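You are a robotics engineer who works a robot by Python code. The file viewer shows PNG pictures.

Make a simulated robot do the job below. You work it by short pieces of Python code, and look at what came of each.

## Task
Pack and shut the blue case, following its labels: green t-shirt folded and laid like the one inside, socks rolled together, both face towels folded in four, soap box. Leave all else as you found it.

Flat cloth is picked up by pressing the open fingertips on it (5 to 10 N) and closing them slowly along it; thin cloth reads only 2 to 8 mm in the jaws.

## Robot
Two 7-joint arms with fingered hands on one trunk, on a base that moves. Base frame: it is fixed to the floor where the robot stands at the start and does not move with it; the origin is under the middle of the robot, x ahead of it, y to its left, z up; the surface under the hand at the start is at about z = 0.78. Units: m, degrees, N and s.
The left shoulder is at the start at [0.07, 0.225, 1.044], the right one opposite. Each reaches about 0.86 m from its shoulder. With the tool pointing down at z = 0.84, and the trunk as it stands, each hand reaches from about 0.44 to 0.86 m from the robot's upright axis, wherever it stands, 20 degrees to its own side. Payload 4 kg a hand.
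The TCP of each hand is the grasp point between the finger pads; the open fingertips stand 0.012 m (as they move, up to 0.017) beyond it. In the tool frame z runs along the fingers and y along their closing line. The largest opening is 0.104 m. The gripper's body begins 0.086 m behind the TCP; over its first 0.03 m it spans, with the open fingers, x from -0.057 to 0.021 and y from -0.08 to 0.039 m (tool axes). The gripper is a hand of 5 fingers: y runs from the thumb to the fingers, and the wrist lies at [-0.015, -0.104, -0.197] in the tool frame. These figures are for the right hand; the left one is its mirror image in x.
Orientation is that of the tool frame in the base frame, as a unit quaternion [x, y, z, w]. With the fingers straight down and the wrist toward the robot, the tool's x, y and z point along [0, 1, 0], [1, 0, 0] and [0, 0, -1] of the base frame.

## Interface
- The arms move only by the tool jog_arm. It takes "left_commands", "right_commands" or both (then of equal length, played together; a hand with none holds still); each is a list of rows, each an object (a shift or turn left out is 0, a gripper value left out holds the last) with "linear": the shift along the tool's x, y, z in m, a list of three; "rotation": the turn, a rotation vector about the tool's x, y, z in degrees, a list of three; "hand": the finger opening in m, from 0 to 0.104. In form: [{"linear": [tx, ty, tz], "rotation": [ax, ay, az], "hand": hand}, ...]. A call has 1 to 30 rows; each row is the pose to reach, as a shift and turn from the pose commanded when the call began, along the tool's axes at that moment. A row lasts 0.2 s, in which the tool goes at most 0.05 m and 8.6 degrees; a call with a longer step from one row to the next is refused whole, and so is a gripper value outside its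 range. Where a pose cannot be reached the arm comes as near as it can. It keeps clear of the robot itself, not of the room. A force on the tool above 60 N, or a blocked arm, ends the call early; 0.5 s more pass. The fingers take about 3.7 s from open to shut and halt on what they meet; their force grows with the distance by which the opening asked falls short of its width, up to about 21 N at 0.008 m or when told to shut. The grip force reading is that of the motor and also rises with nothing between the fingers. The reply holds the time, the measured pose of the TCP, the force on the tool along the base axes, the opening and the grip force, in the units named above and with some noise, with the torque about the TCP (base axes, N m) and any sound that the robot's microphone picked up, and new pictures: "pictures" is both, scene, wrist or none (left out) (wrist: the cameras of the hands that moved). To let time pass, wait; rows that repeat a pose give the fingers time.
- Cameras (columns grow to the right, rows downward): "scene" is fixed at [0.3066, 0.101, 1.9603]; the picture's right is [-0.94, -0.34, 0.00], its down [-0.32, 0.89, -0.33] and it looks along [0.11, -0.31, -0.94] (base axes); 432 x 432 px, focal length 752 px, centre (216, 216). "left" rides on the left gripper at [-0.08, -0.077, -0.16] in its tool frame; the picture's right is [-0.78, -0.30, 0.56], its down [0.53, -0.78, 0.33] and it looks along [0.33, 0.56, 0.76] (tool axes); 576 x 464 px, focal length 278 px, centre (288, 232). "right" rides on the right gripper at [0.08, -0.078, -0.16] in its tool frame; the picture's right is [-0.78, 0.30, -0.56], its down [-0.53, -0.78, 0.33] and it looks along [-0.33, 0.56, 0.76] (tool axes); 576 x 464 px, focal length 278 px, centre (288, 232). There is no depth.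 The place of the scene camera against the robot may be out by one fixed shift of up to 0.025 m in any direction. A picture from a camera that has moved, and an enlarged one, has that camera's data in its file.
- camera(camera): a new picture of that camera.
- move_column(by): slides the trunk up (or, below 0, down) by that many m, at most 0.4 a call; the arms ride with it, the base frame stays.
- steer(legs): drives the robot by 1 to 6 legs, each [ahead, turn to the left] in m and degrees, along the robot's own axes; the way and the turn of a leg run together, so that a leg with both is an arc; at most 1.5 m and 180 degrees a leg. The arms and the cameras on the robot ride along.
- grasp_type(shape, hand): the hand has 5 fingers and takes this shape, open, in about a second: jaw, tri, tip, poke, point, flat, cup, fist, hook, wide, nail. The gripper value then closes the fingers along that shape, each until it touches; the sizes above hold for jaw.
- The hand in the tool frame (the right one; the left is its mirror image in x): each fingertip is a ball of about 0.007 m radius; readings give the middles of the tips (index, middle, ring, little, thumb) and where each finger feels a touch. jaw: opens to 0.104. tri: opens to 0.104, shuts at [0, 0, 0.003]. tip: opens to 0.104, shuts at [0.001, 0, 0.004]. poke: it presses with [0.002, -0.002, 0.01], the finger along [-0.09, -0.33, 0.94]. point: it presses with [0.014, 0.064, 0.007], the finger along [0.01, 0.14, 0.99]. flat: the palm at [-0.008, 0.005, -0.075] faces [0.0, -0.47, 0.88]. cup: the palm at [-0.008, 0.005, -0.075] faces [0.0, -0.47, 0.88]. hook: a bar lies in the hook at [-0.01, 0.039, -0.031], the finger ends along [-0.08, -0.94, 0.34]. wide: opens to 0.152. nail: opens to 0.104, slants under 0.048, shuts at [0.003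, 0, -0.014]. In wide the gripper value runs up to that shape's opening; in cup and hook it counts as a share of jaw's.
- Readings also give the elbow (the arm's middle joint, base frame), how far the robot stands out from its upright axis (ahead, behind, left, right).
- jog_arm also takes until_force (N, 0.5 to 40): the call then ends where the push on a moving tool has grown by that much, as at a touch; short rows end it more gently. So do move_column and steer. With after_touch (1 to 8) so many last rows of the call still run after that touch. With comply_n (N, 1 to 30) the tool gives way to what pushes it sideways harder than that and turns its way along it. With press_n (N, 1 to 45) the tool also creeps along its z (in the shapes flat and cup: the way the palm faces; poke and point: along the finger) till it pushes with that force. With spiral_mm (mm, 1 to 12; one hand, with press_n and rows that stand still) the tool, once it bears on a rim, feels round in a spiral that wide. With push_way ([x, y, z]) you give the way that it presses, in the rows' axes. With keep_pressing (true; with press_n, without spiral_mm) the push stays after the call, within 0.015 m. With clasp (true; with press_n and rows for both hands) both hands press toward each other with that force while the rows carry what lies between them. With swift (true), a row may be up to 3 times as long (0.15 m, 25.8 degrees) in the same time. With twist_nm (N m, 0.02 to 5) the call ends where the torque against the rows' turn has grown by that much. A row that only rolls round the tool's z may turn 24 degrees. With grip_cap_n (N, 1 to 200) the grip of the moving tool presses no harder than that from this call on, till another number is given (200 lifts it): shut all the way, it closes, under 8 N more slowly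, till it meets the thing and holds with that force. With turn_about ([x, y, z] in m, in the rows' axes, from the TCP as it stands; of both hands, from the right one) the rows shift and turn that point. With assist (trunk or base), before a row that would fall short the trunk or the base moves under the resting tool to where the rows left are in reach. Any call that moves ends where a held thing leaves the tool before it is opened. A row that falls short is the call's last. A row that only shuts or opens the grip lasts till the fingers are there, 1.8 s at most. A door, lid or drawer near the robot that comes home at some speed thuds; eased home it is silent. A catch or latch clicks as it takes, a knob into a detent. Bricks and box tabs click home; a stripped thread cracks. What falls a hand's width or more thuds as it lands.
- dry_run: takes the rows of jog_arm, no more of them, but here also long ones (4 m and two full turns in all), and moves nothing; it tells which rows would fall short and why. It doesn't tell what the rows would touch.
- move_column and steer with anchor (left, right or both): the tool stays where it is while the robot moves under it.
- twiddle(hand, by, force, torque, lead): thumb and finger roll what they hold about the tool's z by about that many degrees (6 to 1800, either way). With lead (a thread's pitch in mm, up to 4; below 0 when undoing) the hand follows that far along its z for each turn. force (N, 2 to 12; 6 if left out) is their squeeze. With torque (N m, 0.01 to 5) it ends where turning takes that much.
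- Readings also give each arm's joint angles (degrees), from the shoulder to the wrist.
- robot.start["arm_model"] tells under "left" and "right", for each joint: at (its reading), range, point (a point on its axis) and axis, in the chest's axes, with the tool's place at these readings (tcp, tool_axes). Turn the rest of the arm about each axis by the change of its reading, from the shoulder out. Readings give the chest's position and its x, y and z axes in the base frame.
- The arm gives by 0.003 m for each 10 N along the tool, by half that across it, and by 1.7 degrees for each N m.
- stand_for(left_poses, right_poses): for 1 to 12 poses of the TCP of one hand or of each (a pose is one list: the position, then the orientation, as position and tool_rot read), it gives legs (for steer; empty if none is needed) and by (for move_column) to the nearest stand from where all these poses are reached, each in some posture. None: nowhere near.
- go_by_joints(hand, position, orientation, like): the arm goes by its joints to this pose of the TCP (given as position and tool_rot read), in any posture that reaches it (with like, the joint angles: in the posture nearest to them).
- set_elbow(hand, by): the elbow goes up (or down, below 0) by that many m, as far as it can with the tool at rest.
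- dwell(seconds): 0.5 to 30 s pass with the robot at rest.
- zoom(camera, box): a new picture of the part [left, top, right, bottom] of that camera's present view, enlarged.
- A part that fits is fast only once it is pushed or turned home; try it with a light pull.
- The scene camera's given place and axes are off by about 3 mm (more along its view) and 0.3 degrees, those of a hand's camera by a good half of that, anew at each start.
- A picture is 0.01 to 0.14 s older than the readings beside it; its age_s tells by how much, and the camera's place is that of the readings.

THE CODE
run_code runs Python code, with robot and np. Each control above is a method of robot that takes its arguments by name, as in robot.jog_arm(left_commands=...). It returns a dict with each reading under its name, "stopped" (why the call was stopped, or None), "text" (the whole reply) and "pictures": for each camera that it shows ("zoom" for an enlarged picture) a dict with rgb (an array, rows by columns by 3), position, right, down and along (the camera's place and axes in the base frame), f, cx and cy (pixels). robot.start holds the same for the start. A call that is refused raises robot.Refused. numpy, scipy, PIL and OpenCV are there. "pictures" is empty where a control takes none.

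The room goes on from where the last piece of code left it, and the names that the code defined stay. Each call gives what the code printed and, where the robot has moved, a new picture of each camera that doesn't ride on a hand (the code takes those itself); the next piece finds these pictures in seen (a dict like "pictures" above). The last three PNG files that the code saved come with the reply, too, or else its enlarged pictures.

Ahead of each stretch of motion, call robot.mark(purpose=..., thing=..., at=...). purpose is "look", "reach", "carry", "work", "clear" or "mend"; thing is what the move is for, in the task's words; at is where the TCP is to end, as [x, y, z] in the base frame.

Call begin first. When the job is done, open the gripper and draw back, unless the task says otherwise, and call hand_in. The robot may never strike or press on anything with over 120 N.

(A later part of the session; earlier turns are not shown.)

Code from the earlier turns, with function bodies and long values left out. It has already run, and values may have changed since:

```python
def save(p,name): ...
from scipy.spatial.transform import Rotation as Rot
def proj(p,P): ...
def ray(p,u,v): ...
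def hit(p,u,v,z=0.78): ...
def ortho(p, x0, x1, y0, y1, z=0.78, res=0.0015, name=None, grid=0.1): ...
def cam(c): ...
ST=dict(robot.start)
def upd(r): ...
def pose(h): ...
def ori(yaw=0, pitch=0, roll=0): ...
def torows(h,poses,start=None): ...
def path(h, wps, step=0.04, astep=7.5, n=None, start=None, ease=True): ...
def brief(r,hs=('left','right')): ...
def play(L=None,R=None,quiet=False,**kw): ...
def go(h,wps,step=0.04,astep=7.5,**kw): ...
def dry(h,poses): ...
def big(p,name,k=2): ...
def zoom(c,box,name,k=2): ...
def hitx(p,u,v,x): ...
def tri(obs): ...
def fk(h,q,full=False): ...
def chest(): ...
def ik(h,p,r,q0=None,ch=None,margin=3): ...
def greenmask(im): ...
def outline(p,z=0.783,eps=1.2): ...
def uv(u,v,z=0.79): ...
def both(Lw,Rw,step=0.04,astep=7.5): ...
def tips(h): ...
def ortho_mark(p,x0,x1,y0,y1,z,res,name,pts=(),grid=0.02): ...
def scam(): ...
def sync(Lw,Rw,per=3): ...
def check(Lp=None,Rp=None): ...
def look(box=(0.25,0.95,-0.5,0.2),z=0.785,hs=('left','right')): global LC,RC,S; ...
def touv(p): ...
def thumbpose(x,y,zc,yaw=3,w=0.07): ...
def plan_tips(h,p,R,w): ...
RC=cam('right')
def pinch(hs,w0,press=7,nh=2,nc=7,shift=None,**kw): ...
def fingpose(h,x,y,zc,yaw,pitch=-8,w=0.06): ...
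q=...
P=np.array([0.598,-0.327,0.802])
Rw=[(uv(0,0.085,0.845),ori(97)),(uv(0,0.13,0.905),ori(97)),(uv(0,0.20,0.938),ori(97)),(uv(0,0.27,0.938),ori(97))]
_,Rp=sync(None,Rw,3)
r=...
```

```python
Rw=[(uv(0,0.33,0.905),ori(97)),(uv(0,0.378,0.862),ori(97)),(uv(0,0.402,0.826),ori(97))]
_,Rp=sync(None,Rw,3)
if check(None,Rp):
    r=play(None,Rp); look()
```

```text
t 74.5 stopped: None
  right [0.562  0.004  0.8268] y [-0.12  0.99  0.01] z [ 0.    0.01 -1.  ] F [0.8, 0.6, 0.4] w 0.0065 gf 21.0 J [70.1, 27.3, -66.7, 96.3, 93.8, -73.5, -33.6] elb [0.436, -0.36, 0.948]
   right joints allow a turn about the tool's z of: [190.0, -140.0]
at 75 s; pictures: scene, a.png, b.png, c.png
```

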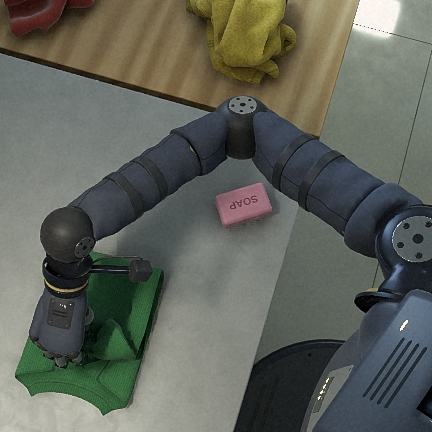

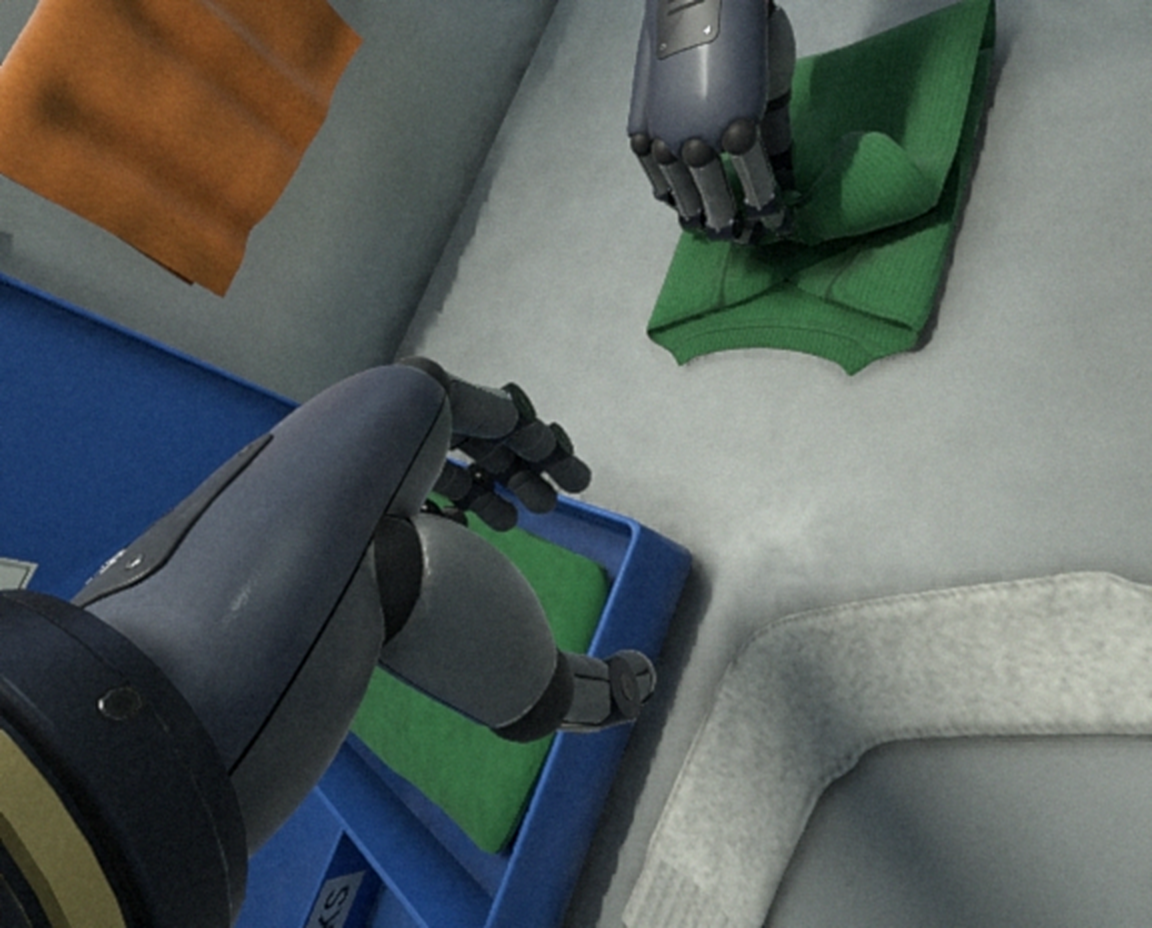

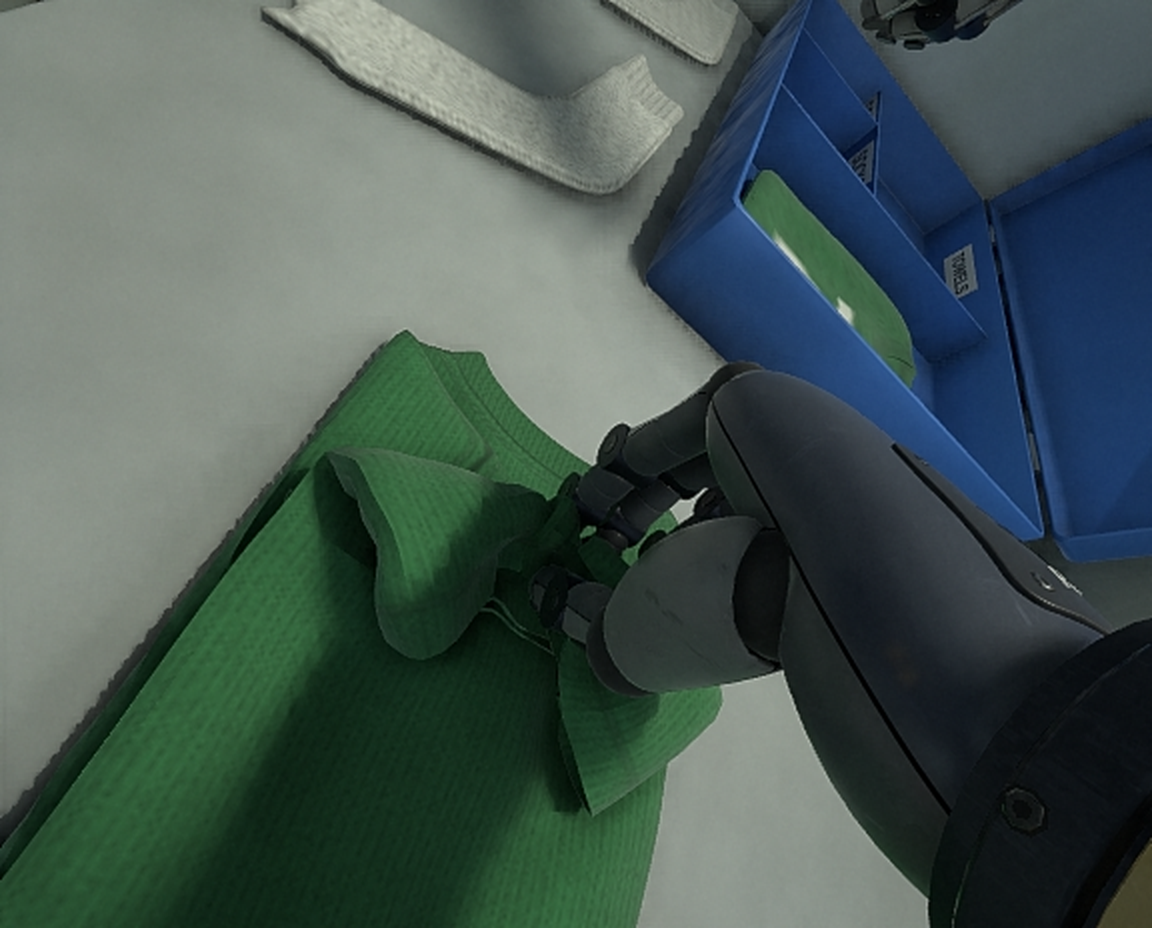

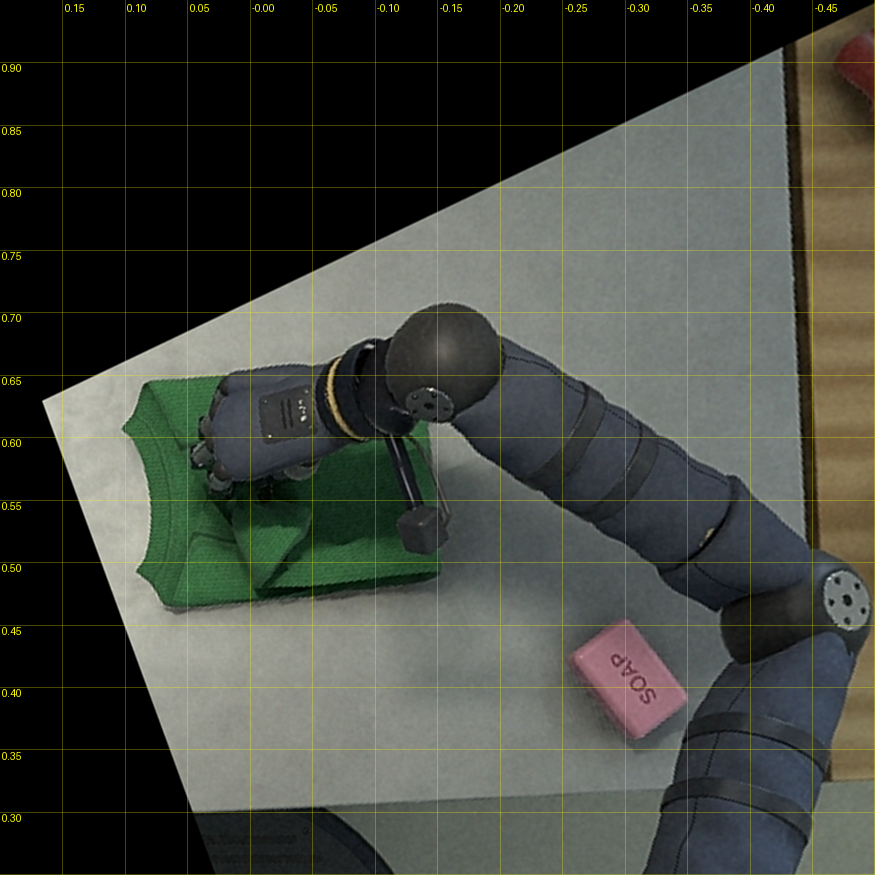

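```python
_,Rp=sync(None,[(uv(0,0.409,0.828),ori(97),0.06)],[8])
r=play(None,Rp); look()
```

```text
t 78.5 stopped: None
  right [0.5596 0.0099 0.8276] y [-0.12  0.99 -0.  ] z [-0. -0. -1.] F [-0.2, 1.0, 0.3] w 0.0601 gf 0.2 J [70.6, 26.2, -67.1, 96.0, 93.5, -74.0, -32.9] elb [0.439, -0.354, 0.949]
   right joints allow a turn about the tool's z of: [190.0, -140.0]
at 79 s; pictures: scene, a.png, b.png, c.png
```

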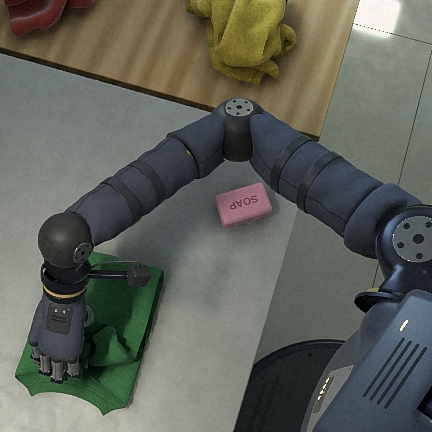

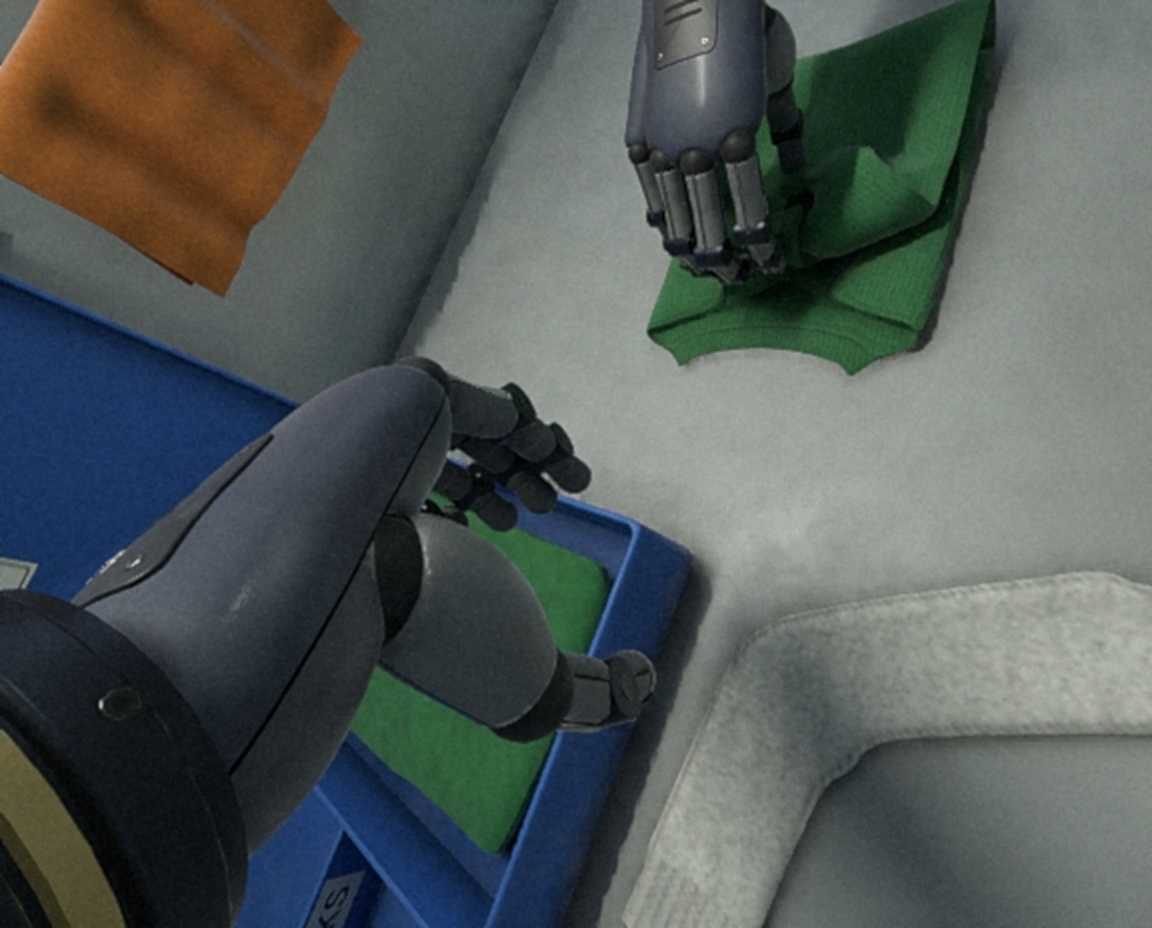

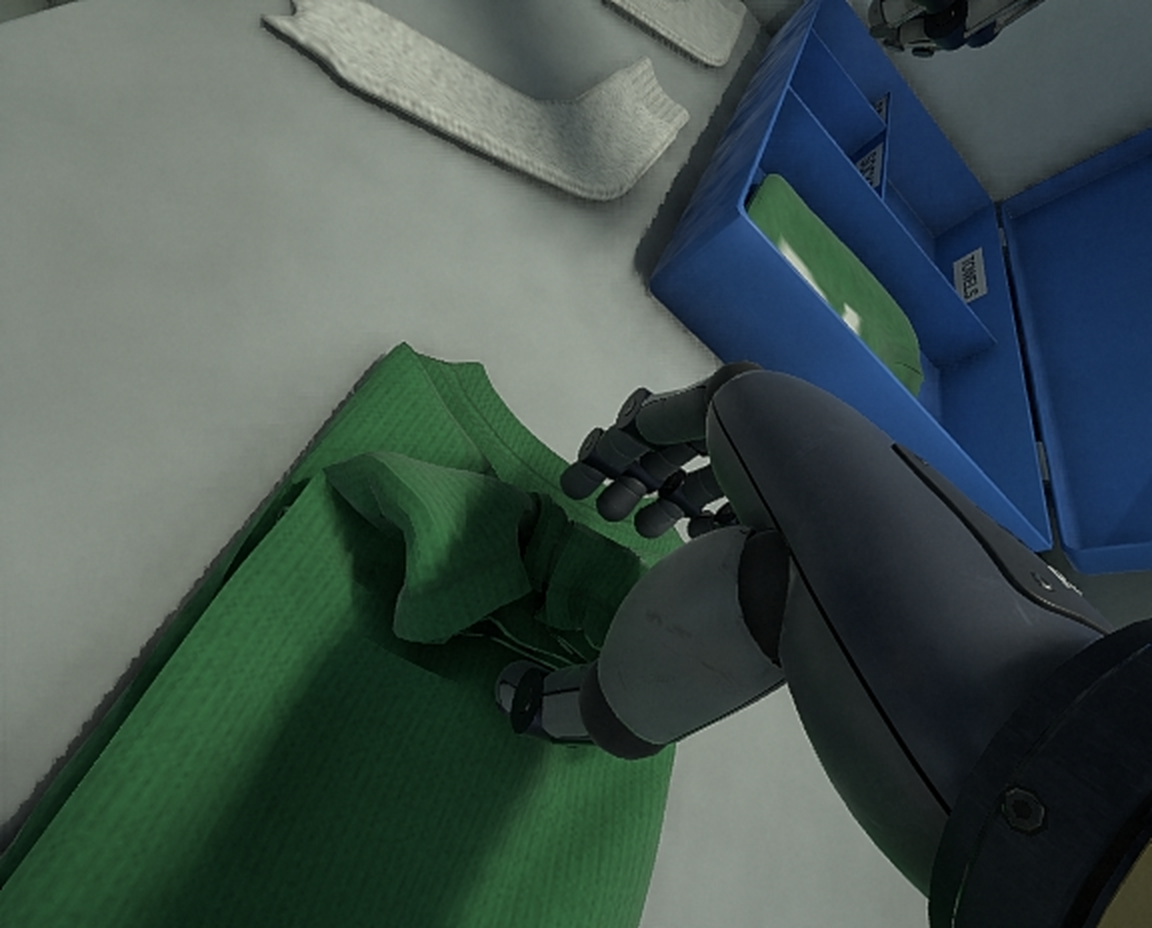

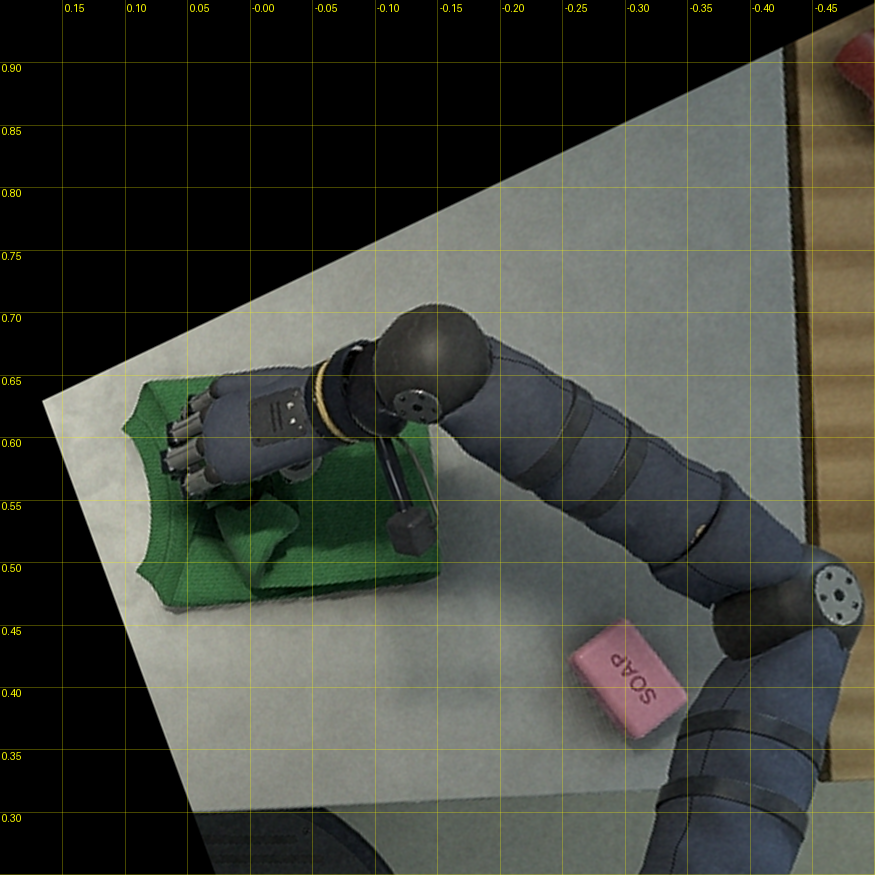

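```python
def thumbpose(h,x,y,zc,yaw,pitch=0,w=0.06):
    R=ori(yaw,pitch); return (np.array([x,y,zc])-R.apply([0,-(w/2+0.007),0.0035]),R,w)
Rw=[thumbpose('right',0.563,-0.028,0.813,97,12),thumbpose('right',0.559,0.010,0.815,97,18),thumbpose('right',0.555,0.045,0.816,97,18),thumbpose('right',0.552,0.075,0.812,97,18)]
_,Rp=sync(None,Rw,[2,3,3,3])
if check(None,Rp):
    robot.mark(purpose='work',thing='green t-shirt, smooth the hem',at=Rw[-1][0].tolist())
    r=play(None,Rp); look()
```

```text
t 81.7 stopped: None
  right [0.5475 0.1092 0.8267] y [-0.12  0.95  0.3 ] z [-0.03  0.3  -0.95] F [-1.1, 1.9, 0.4] w 0.0601 gf 0.0 J [63.0, 18.3, -64.4, 92.7, 94.3, -59.7, -36.4] elb [0.437, -0.311, 0.906]
   right joints allow a turn about the tool's z of: [190.0, -140.0]
at 82 s; pictures: scene, a.png, b.png, c.png
```

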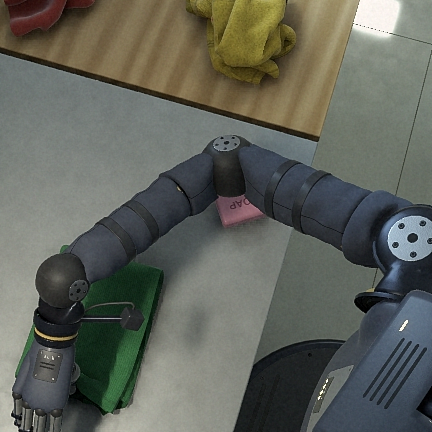

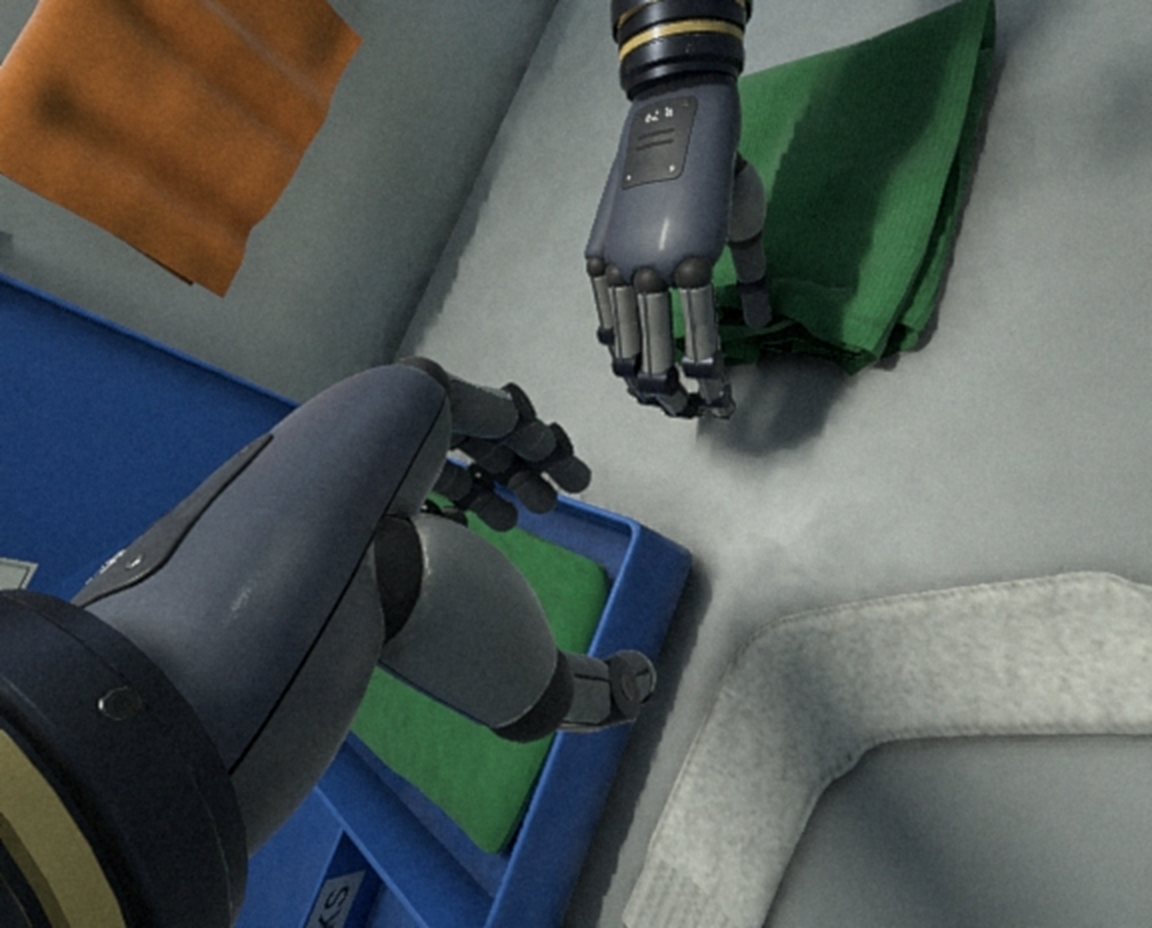

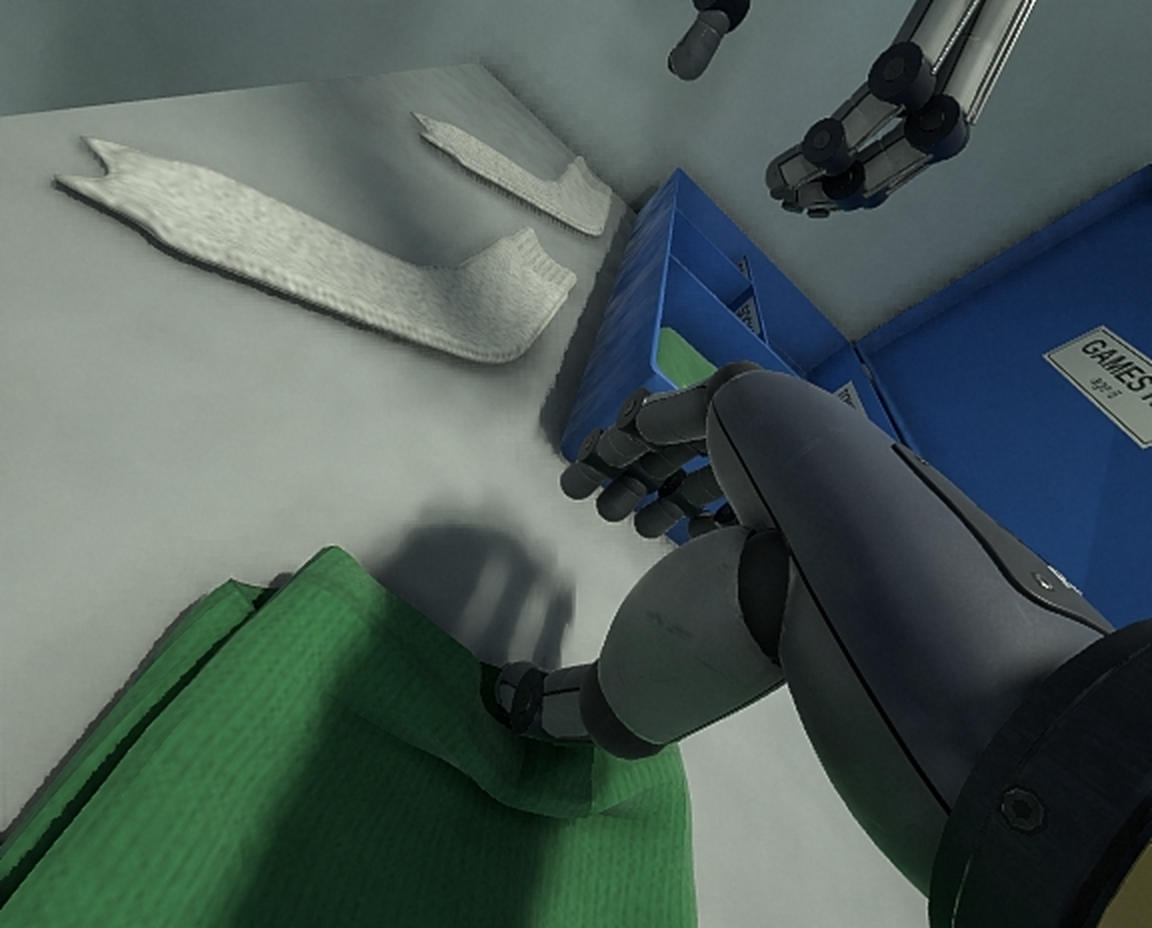

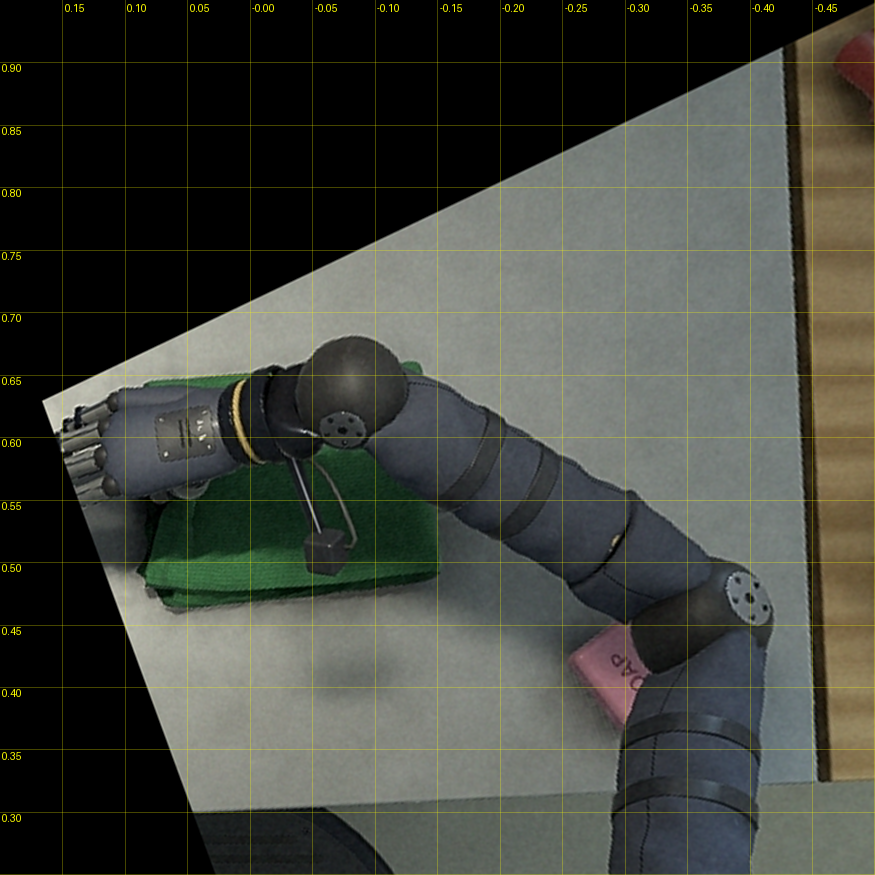

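```python
def Rz(a): return Rot.from_euler('z',a,degrees=True)
def Ry(a): return Rot.from_euler('y',a,degrees=True)
def pair(centre,head,pitch=0,half=0.062,inw=15,lean=10):
    G=Rz(head)*Ry(-pitch); c=np.array(centre,float)
    return (c+G.apply([0,half,0]),G*ori(-inw,0,-lean)),(c+G.apply([0,-half,0]),G*ori(inw,0,lean))
def chest_at(x,y,hd,z=1.044): return np.array([x,y,z]),Rz(hd).as_matrix()
l,rr=pair([0.575,-0.125,0.795],-84)
print('wrist L',l[0]+l[1].apply([0.015,-0.104,-0.197]),'R',rr[0]+rr[1].apply([-0.015,-0.104,-0.197]))
print('cam L',l[0]+l[1].apply([-0.085,-0.086,-0.171]),'R',rr[0]+rr[1].apply([0.085,-0.086,-0.171]))
seq=[([0.575,-0.125,0.795],-84,0,0),([0.56,0.0,0.98],-80,0,0),([0.56,0.06,1.06],-60,10,0),([0.62,0.15,1.11],-30,20,0),([0.70,0.27,1.12],-10,30,0),([0.70,0.27,1.12],-10,30,15),([0.79,0.36,1.11],2.5,30,15),([0.72,0.36,0.97],2.5,20,15),([0.60,0.355,0.83],2.5,0,15)]
ql=np.array(ST['left_joint angles']); qr=np.array([80,35,-70,110,70,-60,100.])
for cen,hd,pt,bh in seq:
    l,rr=pair(cen,hd,pt); ch=chest_at(0.08,0,bh)
    ql,a,b,el=ik('left',*l,q0=ql,ch=ch); qr,c_,d_,er=ik('right',*rr,q0=qr,ch=ch)
    print(cen,hd,'L',ql.round(),round(a),round(b),el.round(2),'R',qr.round(),round(c_),round(d_),er.round(2))
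```

```text
wrist L [ 0.70130731 -0.02346193  0.9864024 ] R [ 0.43034185 -0.05194155  0.9864024 ]
cam L [ 0.59676391 -0.02512826  0.97816222] R [ 0.53294718 -0.03183567  0.97816222]
[0.575, -0.125, 0.795] -84 L [ 80.  -3. -79.  45. 110. -76. -54.] 0 0 [0.47 0.19 0.99] R [  93.   26. -104.  124.   68. -112.  169.] 0 0 [ 0.45 -0.35  1.05]
[0.56, 0.0, 0.98] -80 L [ 93.  19. -71.  67. 118. -88. -39.] 0 0 [0.47 0.31 1.07] R [ 122.    7.  -96.  108.  100. -112.  163.] 0 0 [ 0.43 -0.24  1.22]
[0.56, 0.06, 1.06] -60 L [ 96.  38. -65.  83. 118. -80. -22.] 0 0 [0.42 0.41 1.08] R [ 133.    1.  -93.  101.   96. -112.  137.] 0 0 [ 0.39 -0.21  1.27]
[0.62, 0.15, 1.11] -30 L [ 99.  55. -63.  91. 107. -69.  -5.] 0 0 [0.35 0.49 1.08] R [134.  -0. -96.  90.  78. -92. 103.] 0 0 [ 0.39 -0.2   1.27]
[0.7, 0.27, 1.12] -10 L [ 97.  64. -63.  86.  97. -58.  -5.] 0 0 [0.31 0.51 1.07] R [ 127.  -14. -101.   64.   67.  -67.   81.] 0 0 [ 0.4  -0.13  1.23]
[0.7, 0.27, 1.12] -10 L [ 97.  40. -65.  71.  99. -55. -11.] 0 0 [0.29 0.49 1.09] R [ 130.    5. -107.   81.   65.  -75.   89.] 0 0 [ 0.46 -0.14  1.25]
[0.79, 0.36, 1.11] 2.5 L [100.  29. -66.  43.  96. -53. -21.] 0 0 [0.33 0.45 1.1 ] R [ 115.  -11. -104.   38.   70.  -52.   58.] 0 0 [ 0.47 -0.05  1.18]
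[0.72, 0.36, 0.97] 2.5 L [ 88.  46. -72.  71.  93. -50.  -7.] 0 0 [0.27 0.51 1.04] R [ 110.   -4. -108.   64.   62.  -57.   81.] 0 0 [ 0.49 -0.08  1.15]
[0.6, 0.355, 0.83] 2.5 L [ 79.  58. -79.  88.  93. -55.   3.] 0 0 [0.2  0.55 1.01] R [ 102.   -2. -109.   79.   67.  -60.   94.] 0 0 [ 0.51 -0.08  1.1 ]
at 82 s; pictures: none, as the robot has not moved
```

```python
CEN=uv(0,0.372,0.85)
Rw=[(uv(0,0.47,0.875),ori(85,8),0.104),(CEN+[0,0,0.01],ori(7),0.104)]
Rp=path('right',Rw)
if check(None,Rp):
    robot.mark(purpose='reach',thing='green t-shirt, folded',at=CEN.tolist())
    r=play(None,Rp); look()
```

```text
t 84.7 stopped: None
  right [ 0.5645 -0.0264  0.8595] y [0.99 0.12 0.  ] z [-0.  0. -1.] F [-0.3, 1.1, 1.3] w 0.1031 gf 0.0 J [75.5, 26.2, -72.1, 119.7, 46.8, -98.8, 75.2] elb [0.446, -0.354, 0.973]
   right joints allow a turn about the tool's z of: [130.0, -230.0]
at 85 s; pictures: scene, a.png, b.png, c.png
```

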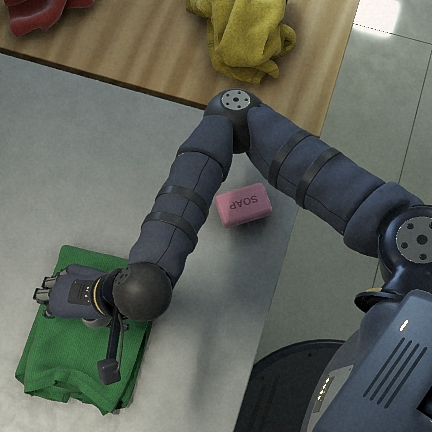

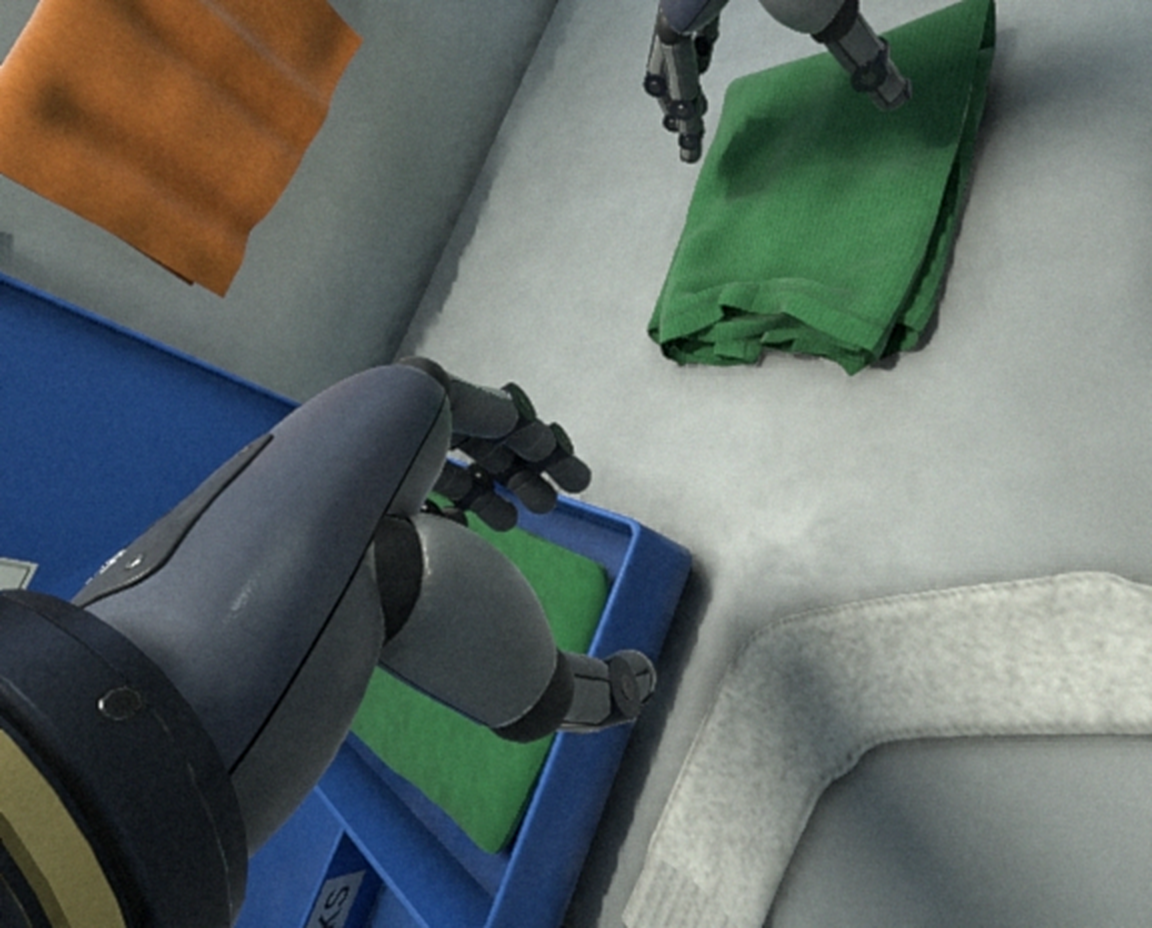

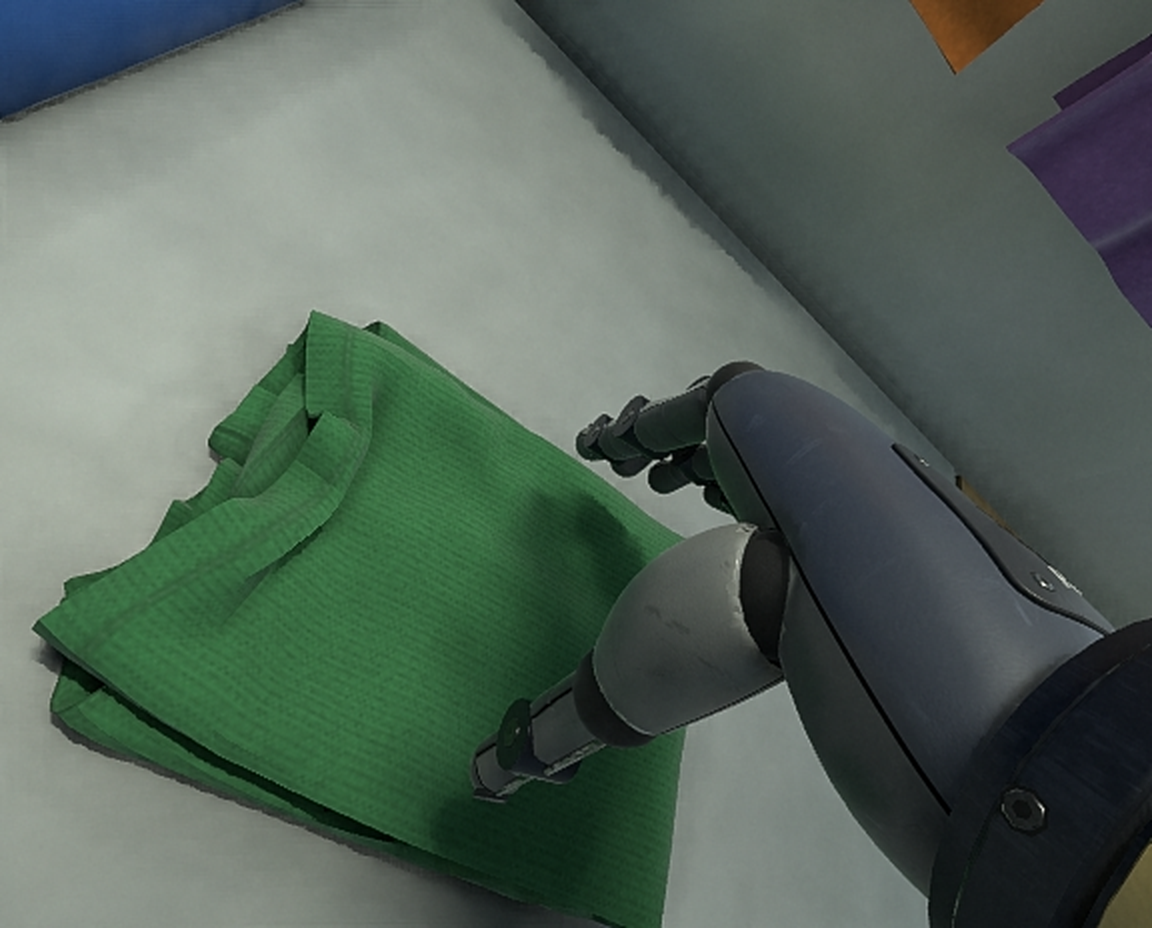

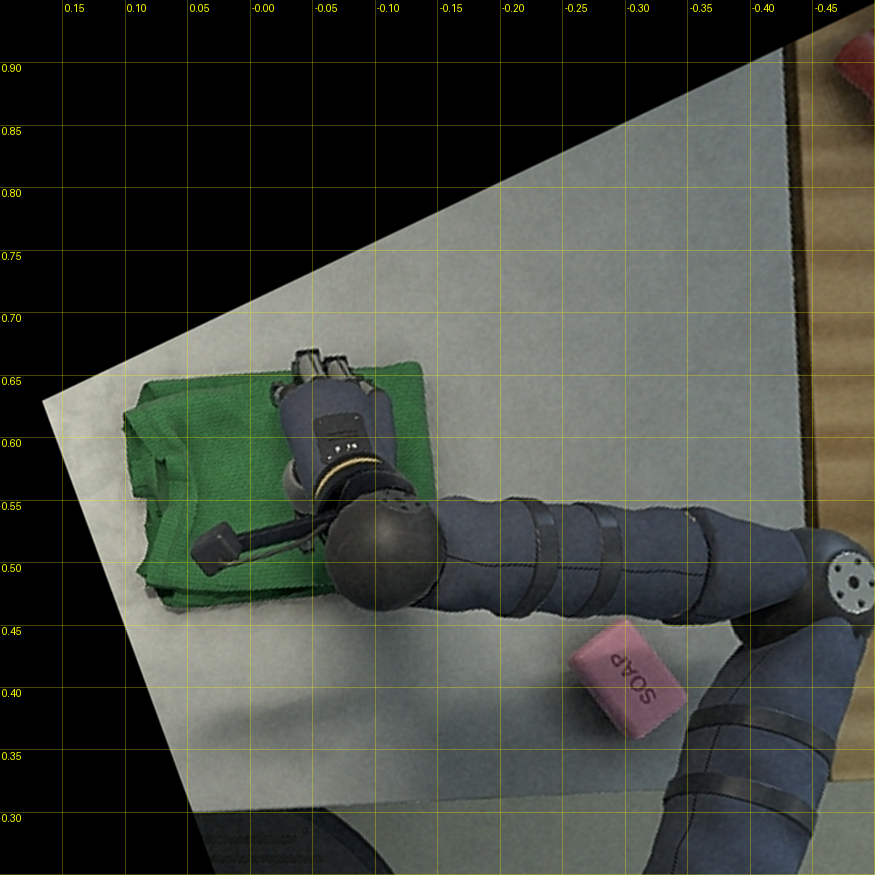

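```python
robot.mark(purpose='work',thing='green t-shirt, turn it',at=[0.562,-0.022,0.80])
_,Rp=sync(None,[([0.562,-0.022,0.806],ori(7),0.104)],[4])
r=play(None,Rp)
n=13
rows=[{'linear':[0,0,0]}]*3+[{'rotation':[0,0,-85.5*(0.5-0.5*np.cos(np.pi*i/n))]} for i in range(1,n+1)]
r=upd(robot.jog_arm(right_commands=rows,press_n=4)); brief(r,['right'])
look()
```

```text
t 85.9 stopped: None
  right [ 0.5622 -0.0223  0.8064] y [0.99 0.13 0.  ] z [-0.  0. -1.] F [2.2, 1.4, 1.8] w 0.1031 gf 0.0 J [69.9, 26.5, -76.5, 119.2, 39.4, -94.8, 76.3] elb [0.437, -0.355, 0.943]
   right joints allow a turn about the tool's z of: [100.0, -230.0]
t 89.8 stopped: None
  right [ 0.5612 -0.0215  0.8009] y [-0.04  1.    0.01] z [-0.    0.01 -1.  ] F [-0.1, 0.3, 3.7] w 0.092 gf 0.1 J [70.8, 33.2, -72.4, 99.2, 94.5, -66.8, -32.5] elb [0.422, -0.39, 0.954]
   right joints allow a turn about the tool's z of: [180.0, -150.0]
at 90 s; pictures: scene, a.png, b.png, c.png
```

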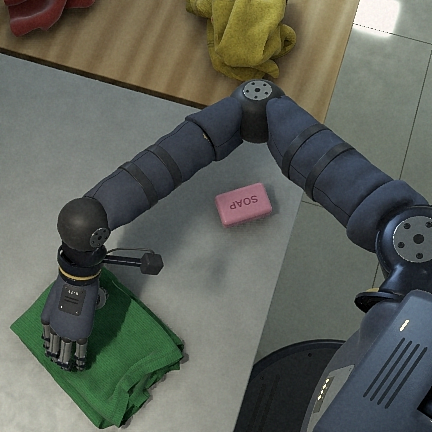

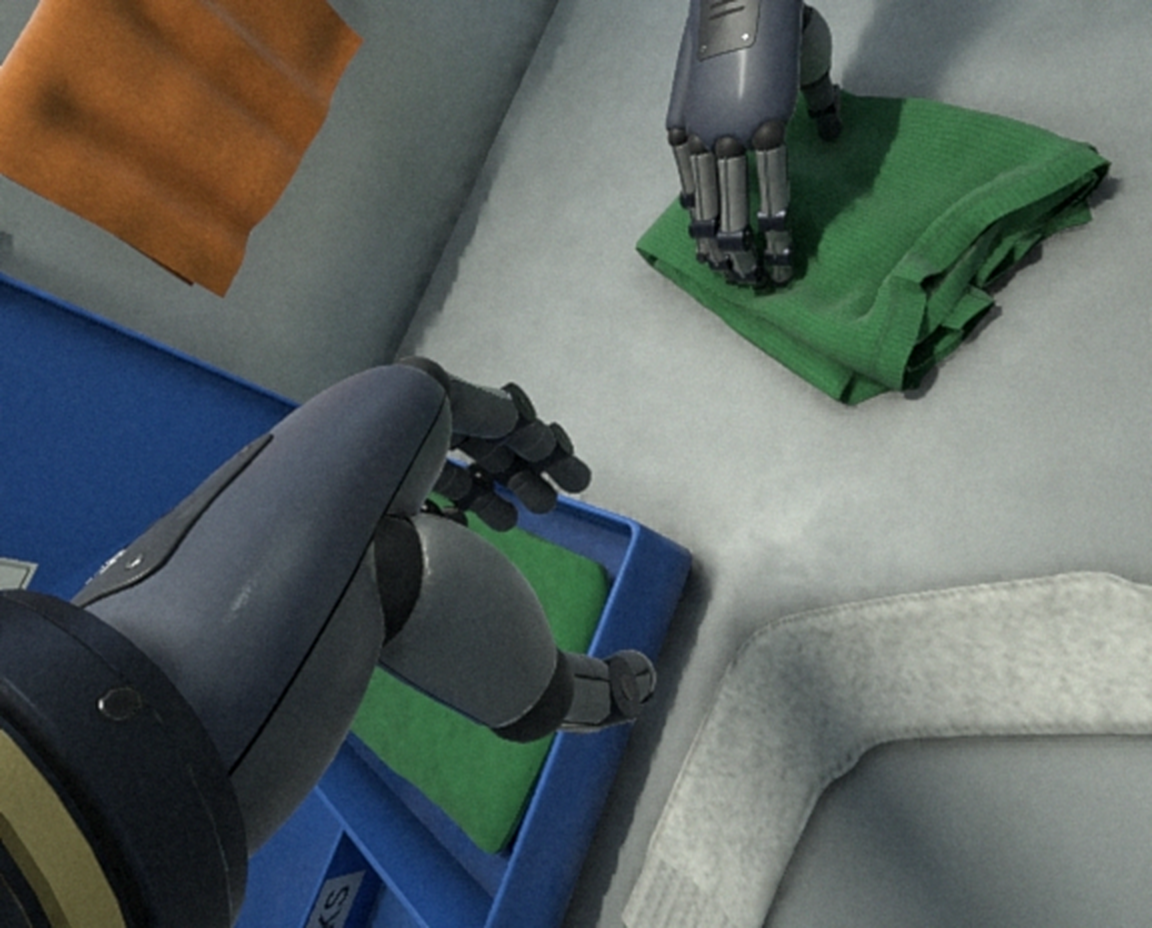

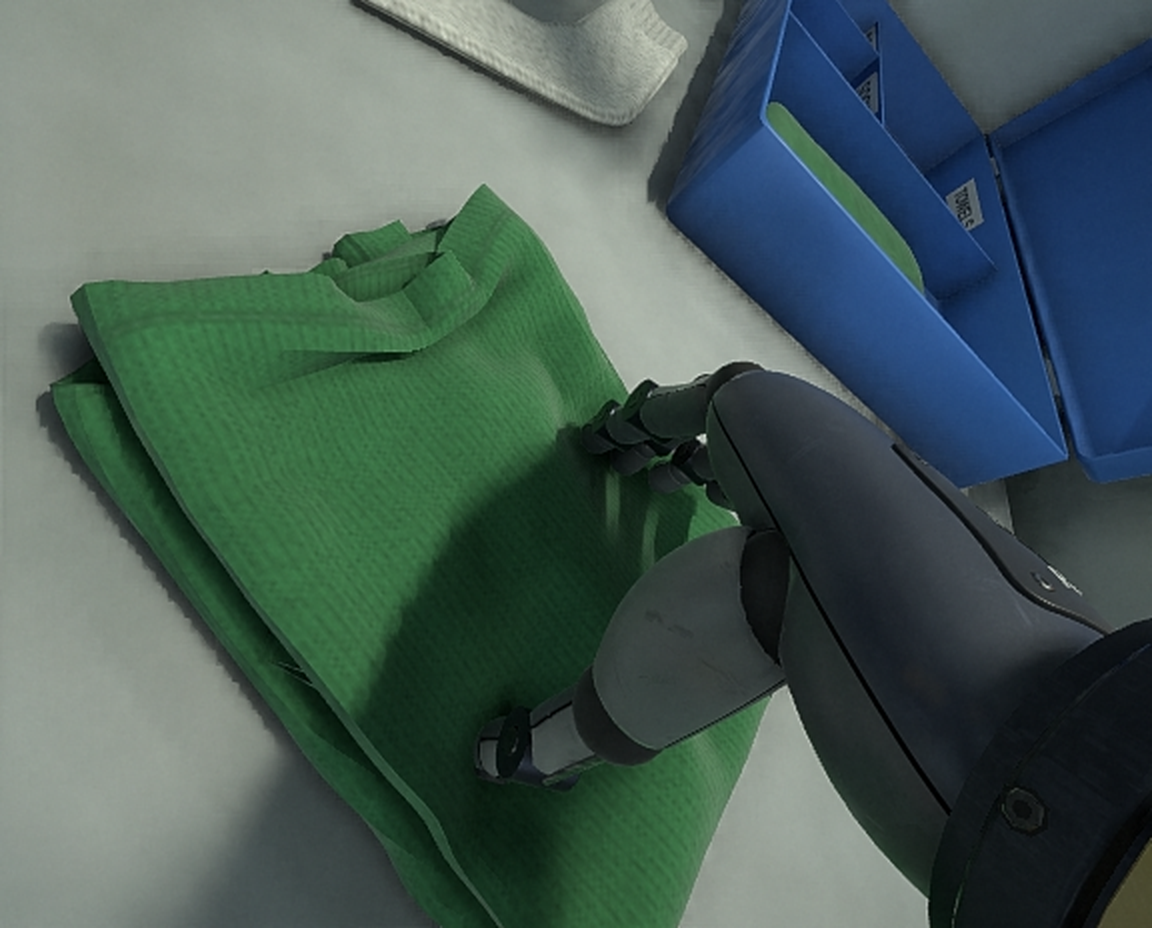

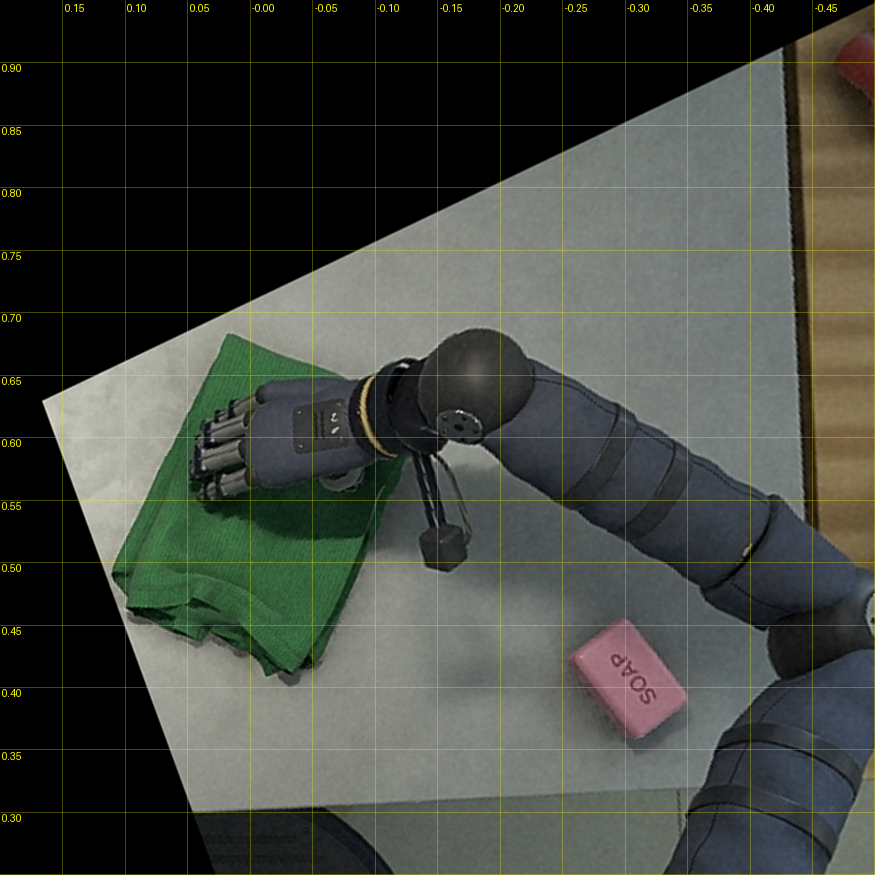

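```python
FE=np.array([0.648,-0.060]); HD=-24; AX=np.array([np.cos(np.radians(HD)),np.sin(np.radians(HD))])
PK=dict(half=0.057,inw=11,lean=12)
cen=np.r_[FE-0.032*AX,0.85]
l,rr=pair(cen,HD,-6,**PK)
Lw=[([0.56,0.20,0.93],ori(-38,-2,-5),0.06),(l[0],l[1],0.06)]
Rw=[([0.565,-0.035,0.86],ori(80),0.08),(rr[0],rr[1],0.06)]
Lp,Rp=sync(Lw,Rw,[3,13])
if check(Lp,Rp):
    robot.mark(purpose='reach',thing='green t-shirt, folded edge',at=l[0].tolist())
    r=play(Lp,Rp); look()
```

```text
t 93.8 stopped: stopped in row 3 (right hand): the held thing left the tool; the commanded pose is now the measured one
  left [0.5566 0.2028 0.931 ] y [ 0.79 -0.62 -0.03] z [-0.08 -0.05 -1.  ] F [-0.9, -0.4, -1.5] w 0.0594 gf 0.0 J [98.4, 65.9, -83.4, 117.7, 94.7, -66.1, 17.2] elb [0.3, 0.518, 1.068]
  right [ 0.5655 -0.0339  0.8568] y [ 0.16  0.99 -0.  ] z [ 0. -0. -1.] F [0.7, 1.3, 0.0] w 0.0727 gf 0.0 J [76.0, 36.2, -69.9, 104.7, 91.5, -68.5, -16.1] elb [0.42, -0.405, 0.982]
   left joints allow a turn about the tool's z of: [180.0, -170.0] | right joints allow a turn about the tool's z of: [200.0, -160.0] | stopped in row 3 (right hand): the held thing left the tool; the commanded pose is now the measured one
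at 94 s; pictures: scene, a.png, b.png, c.png
```

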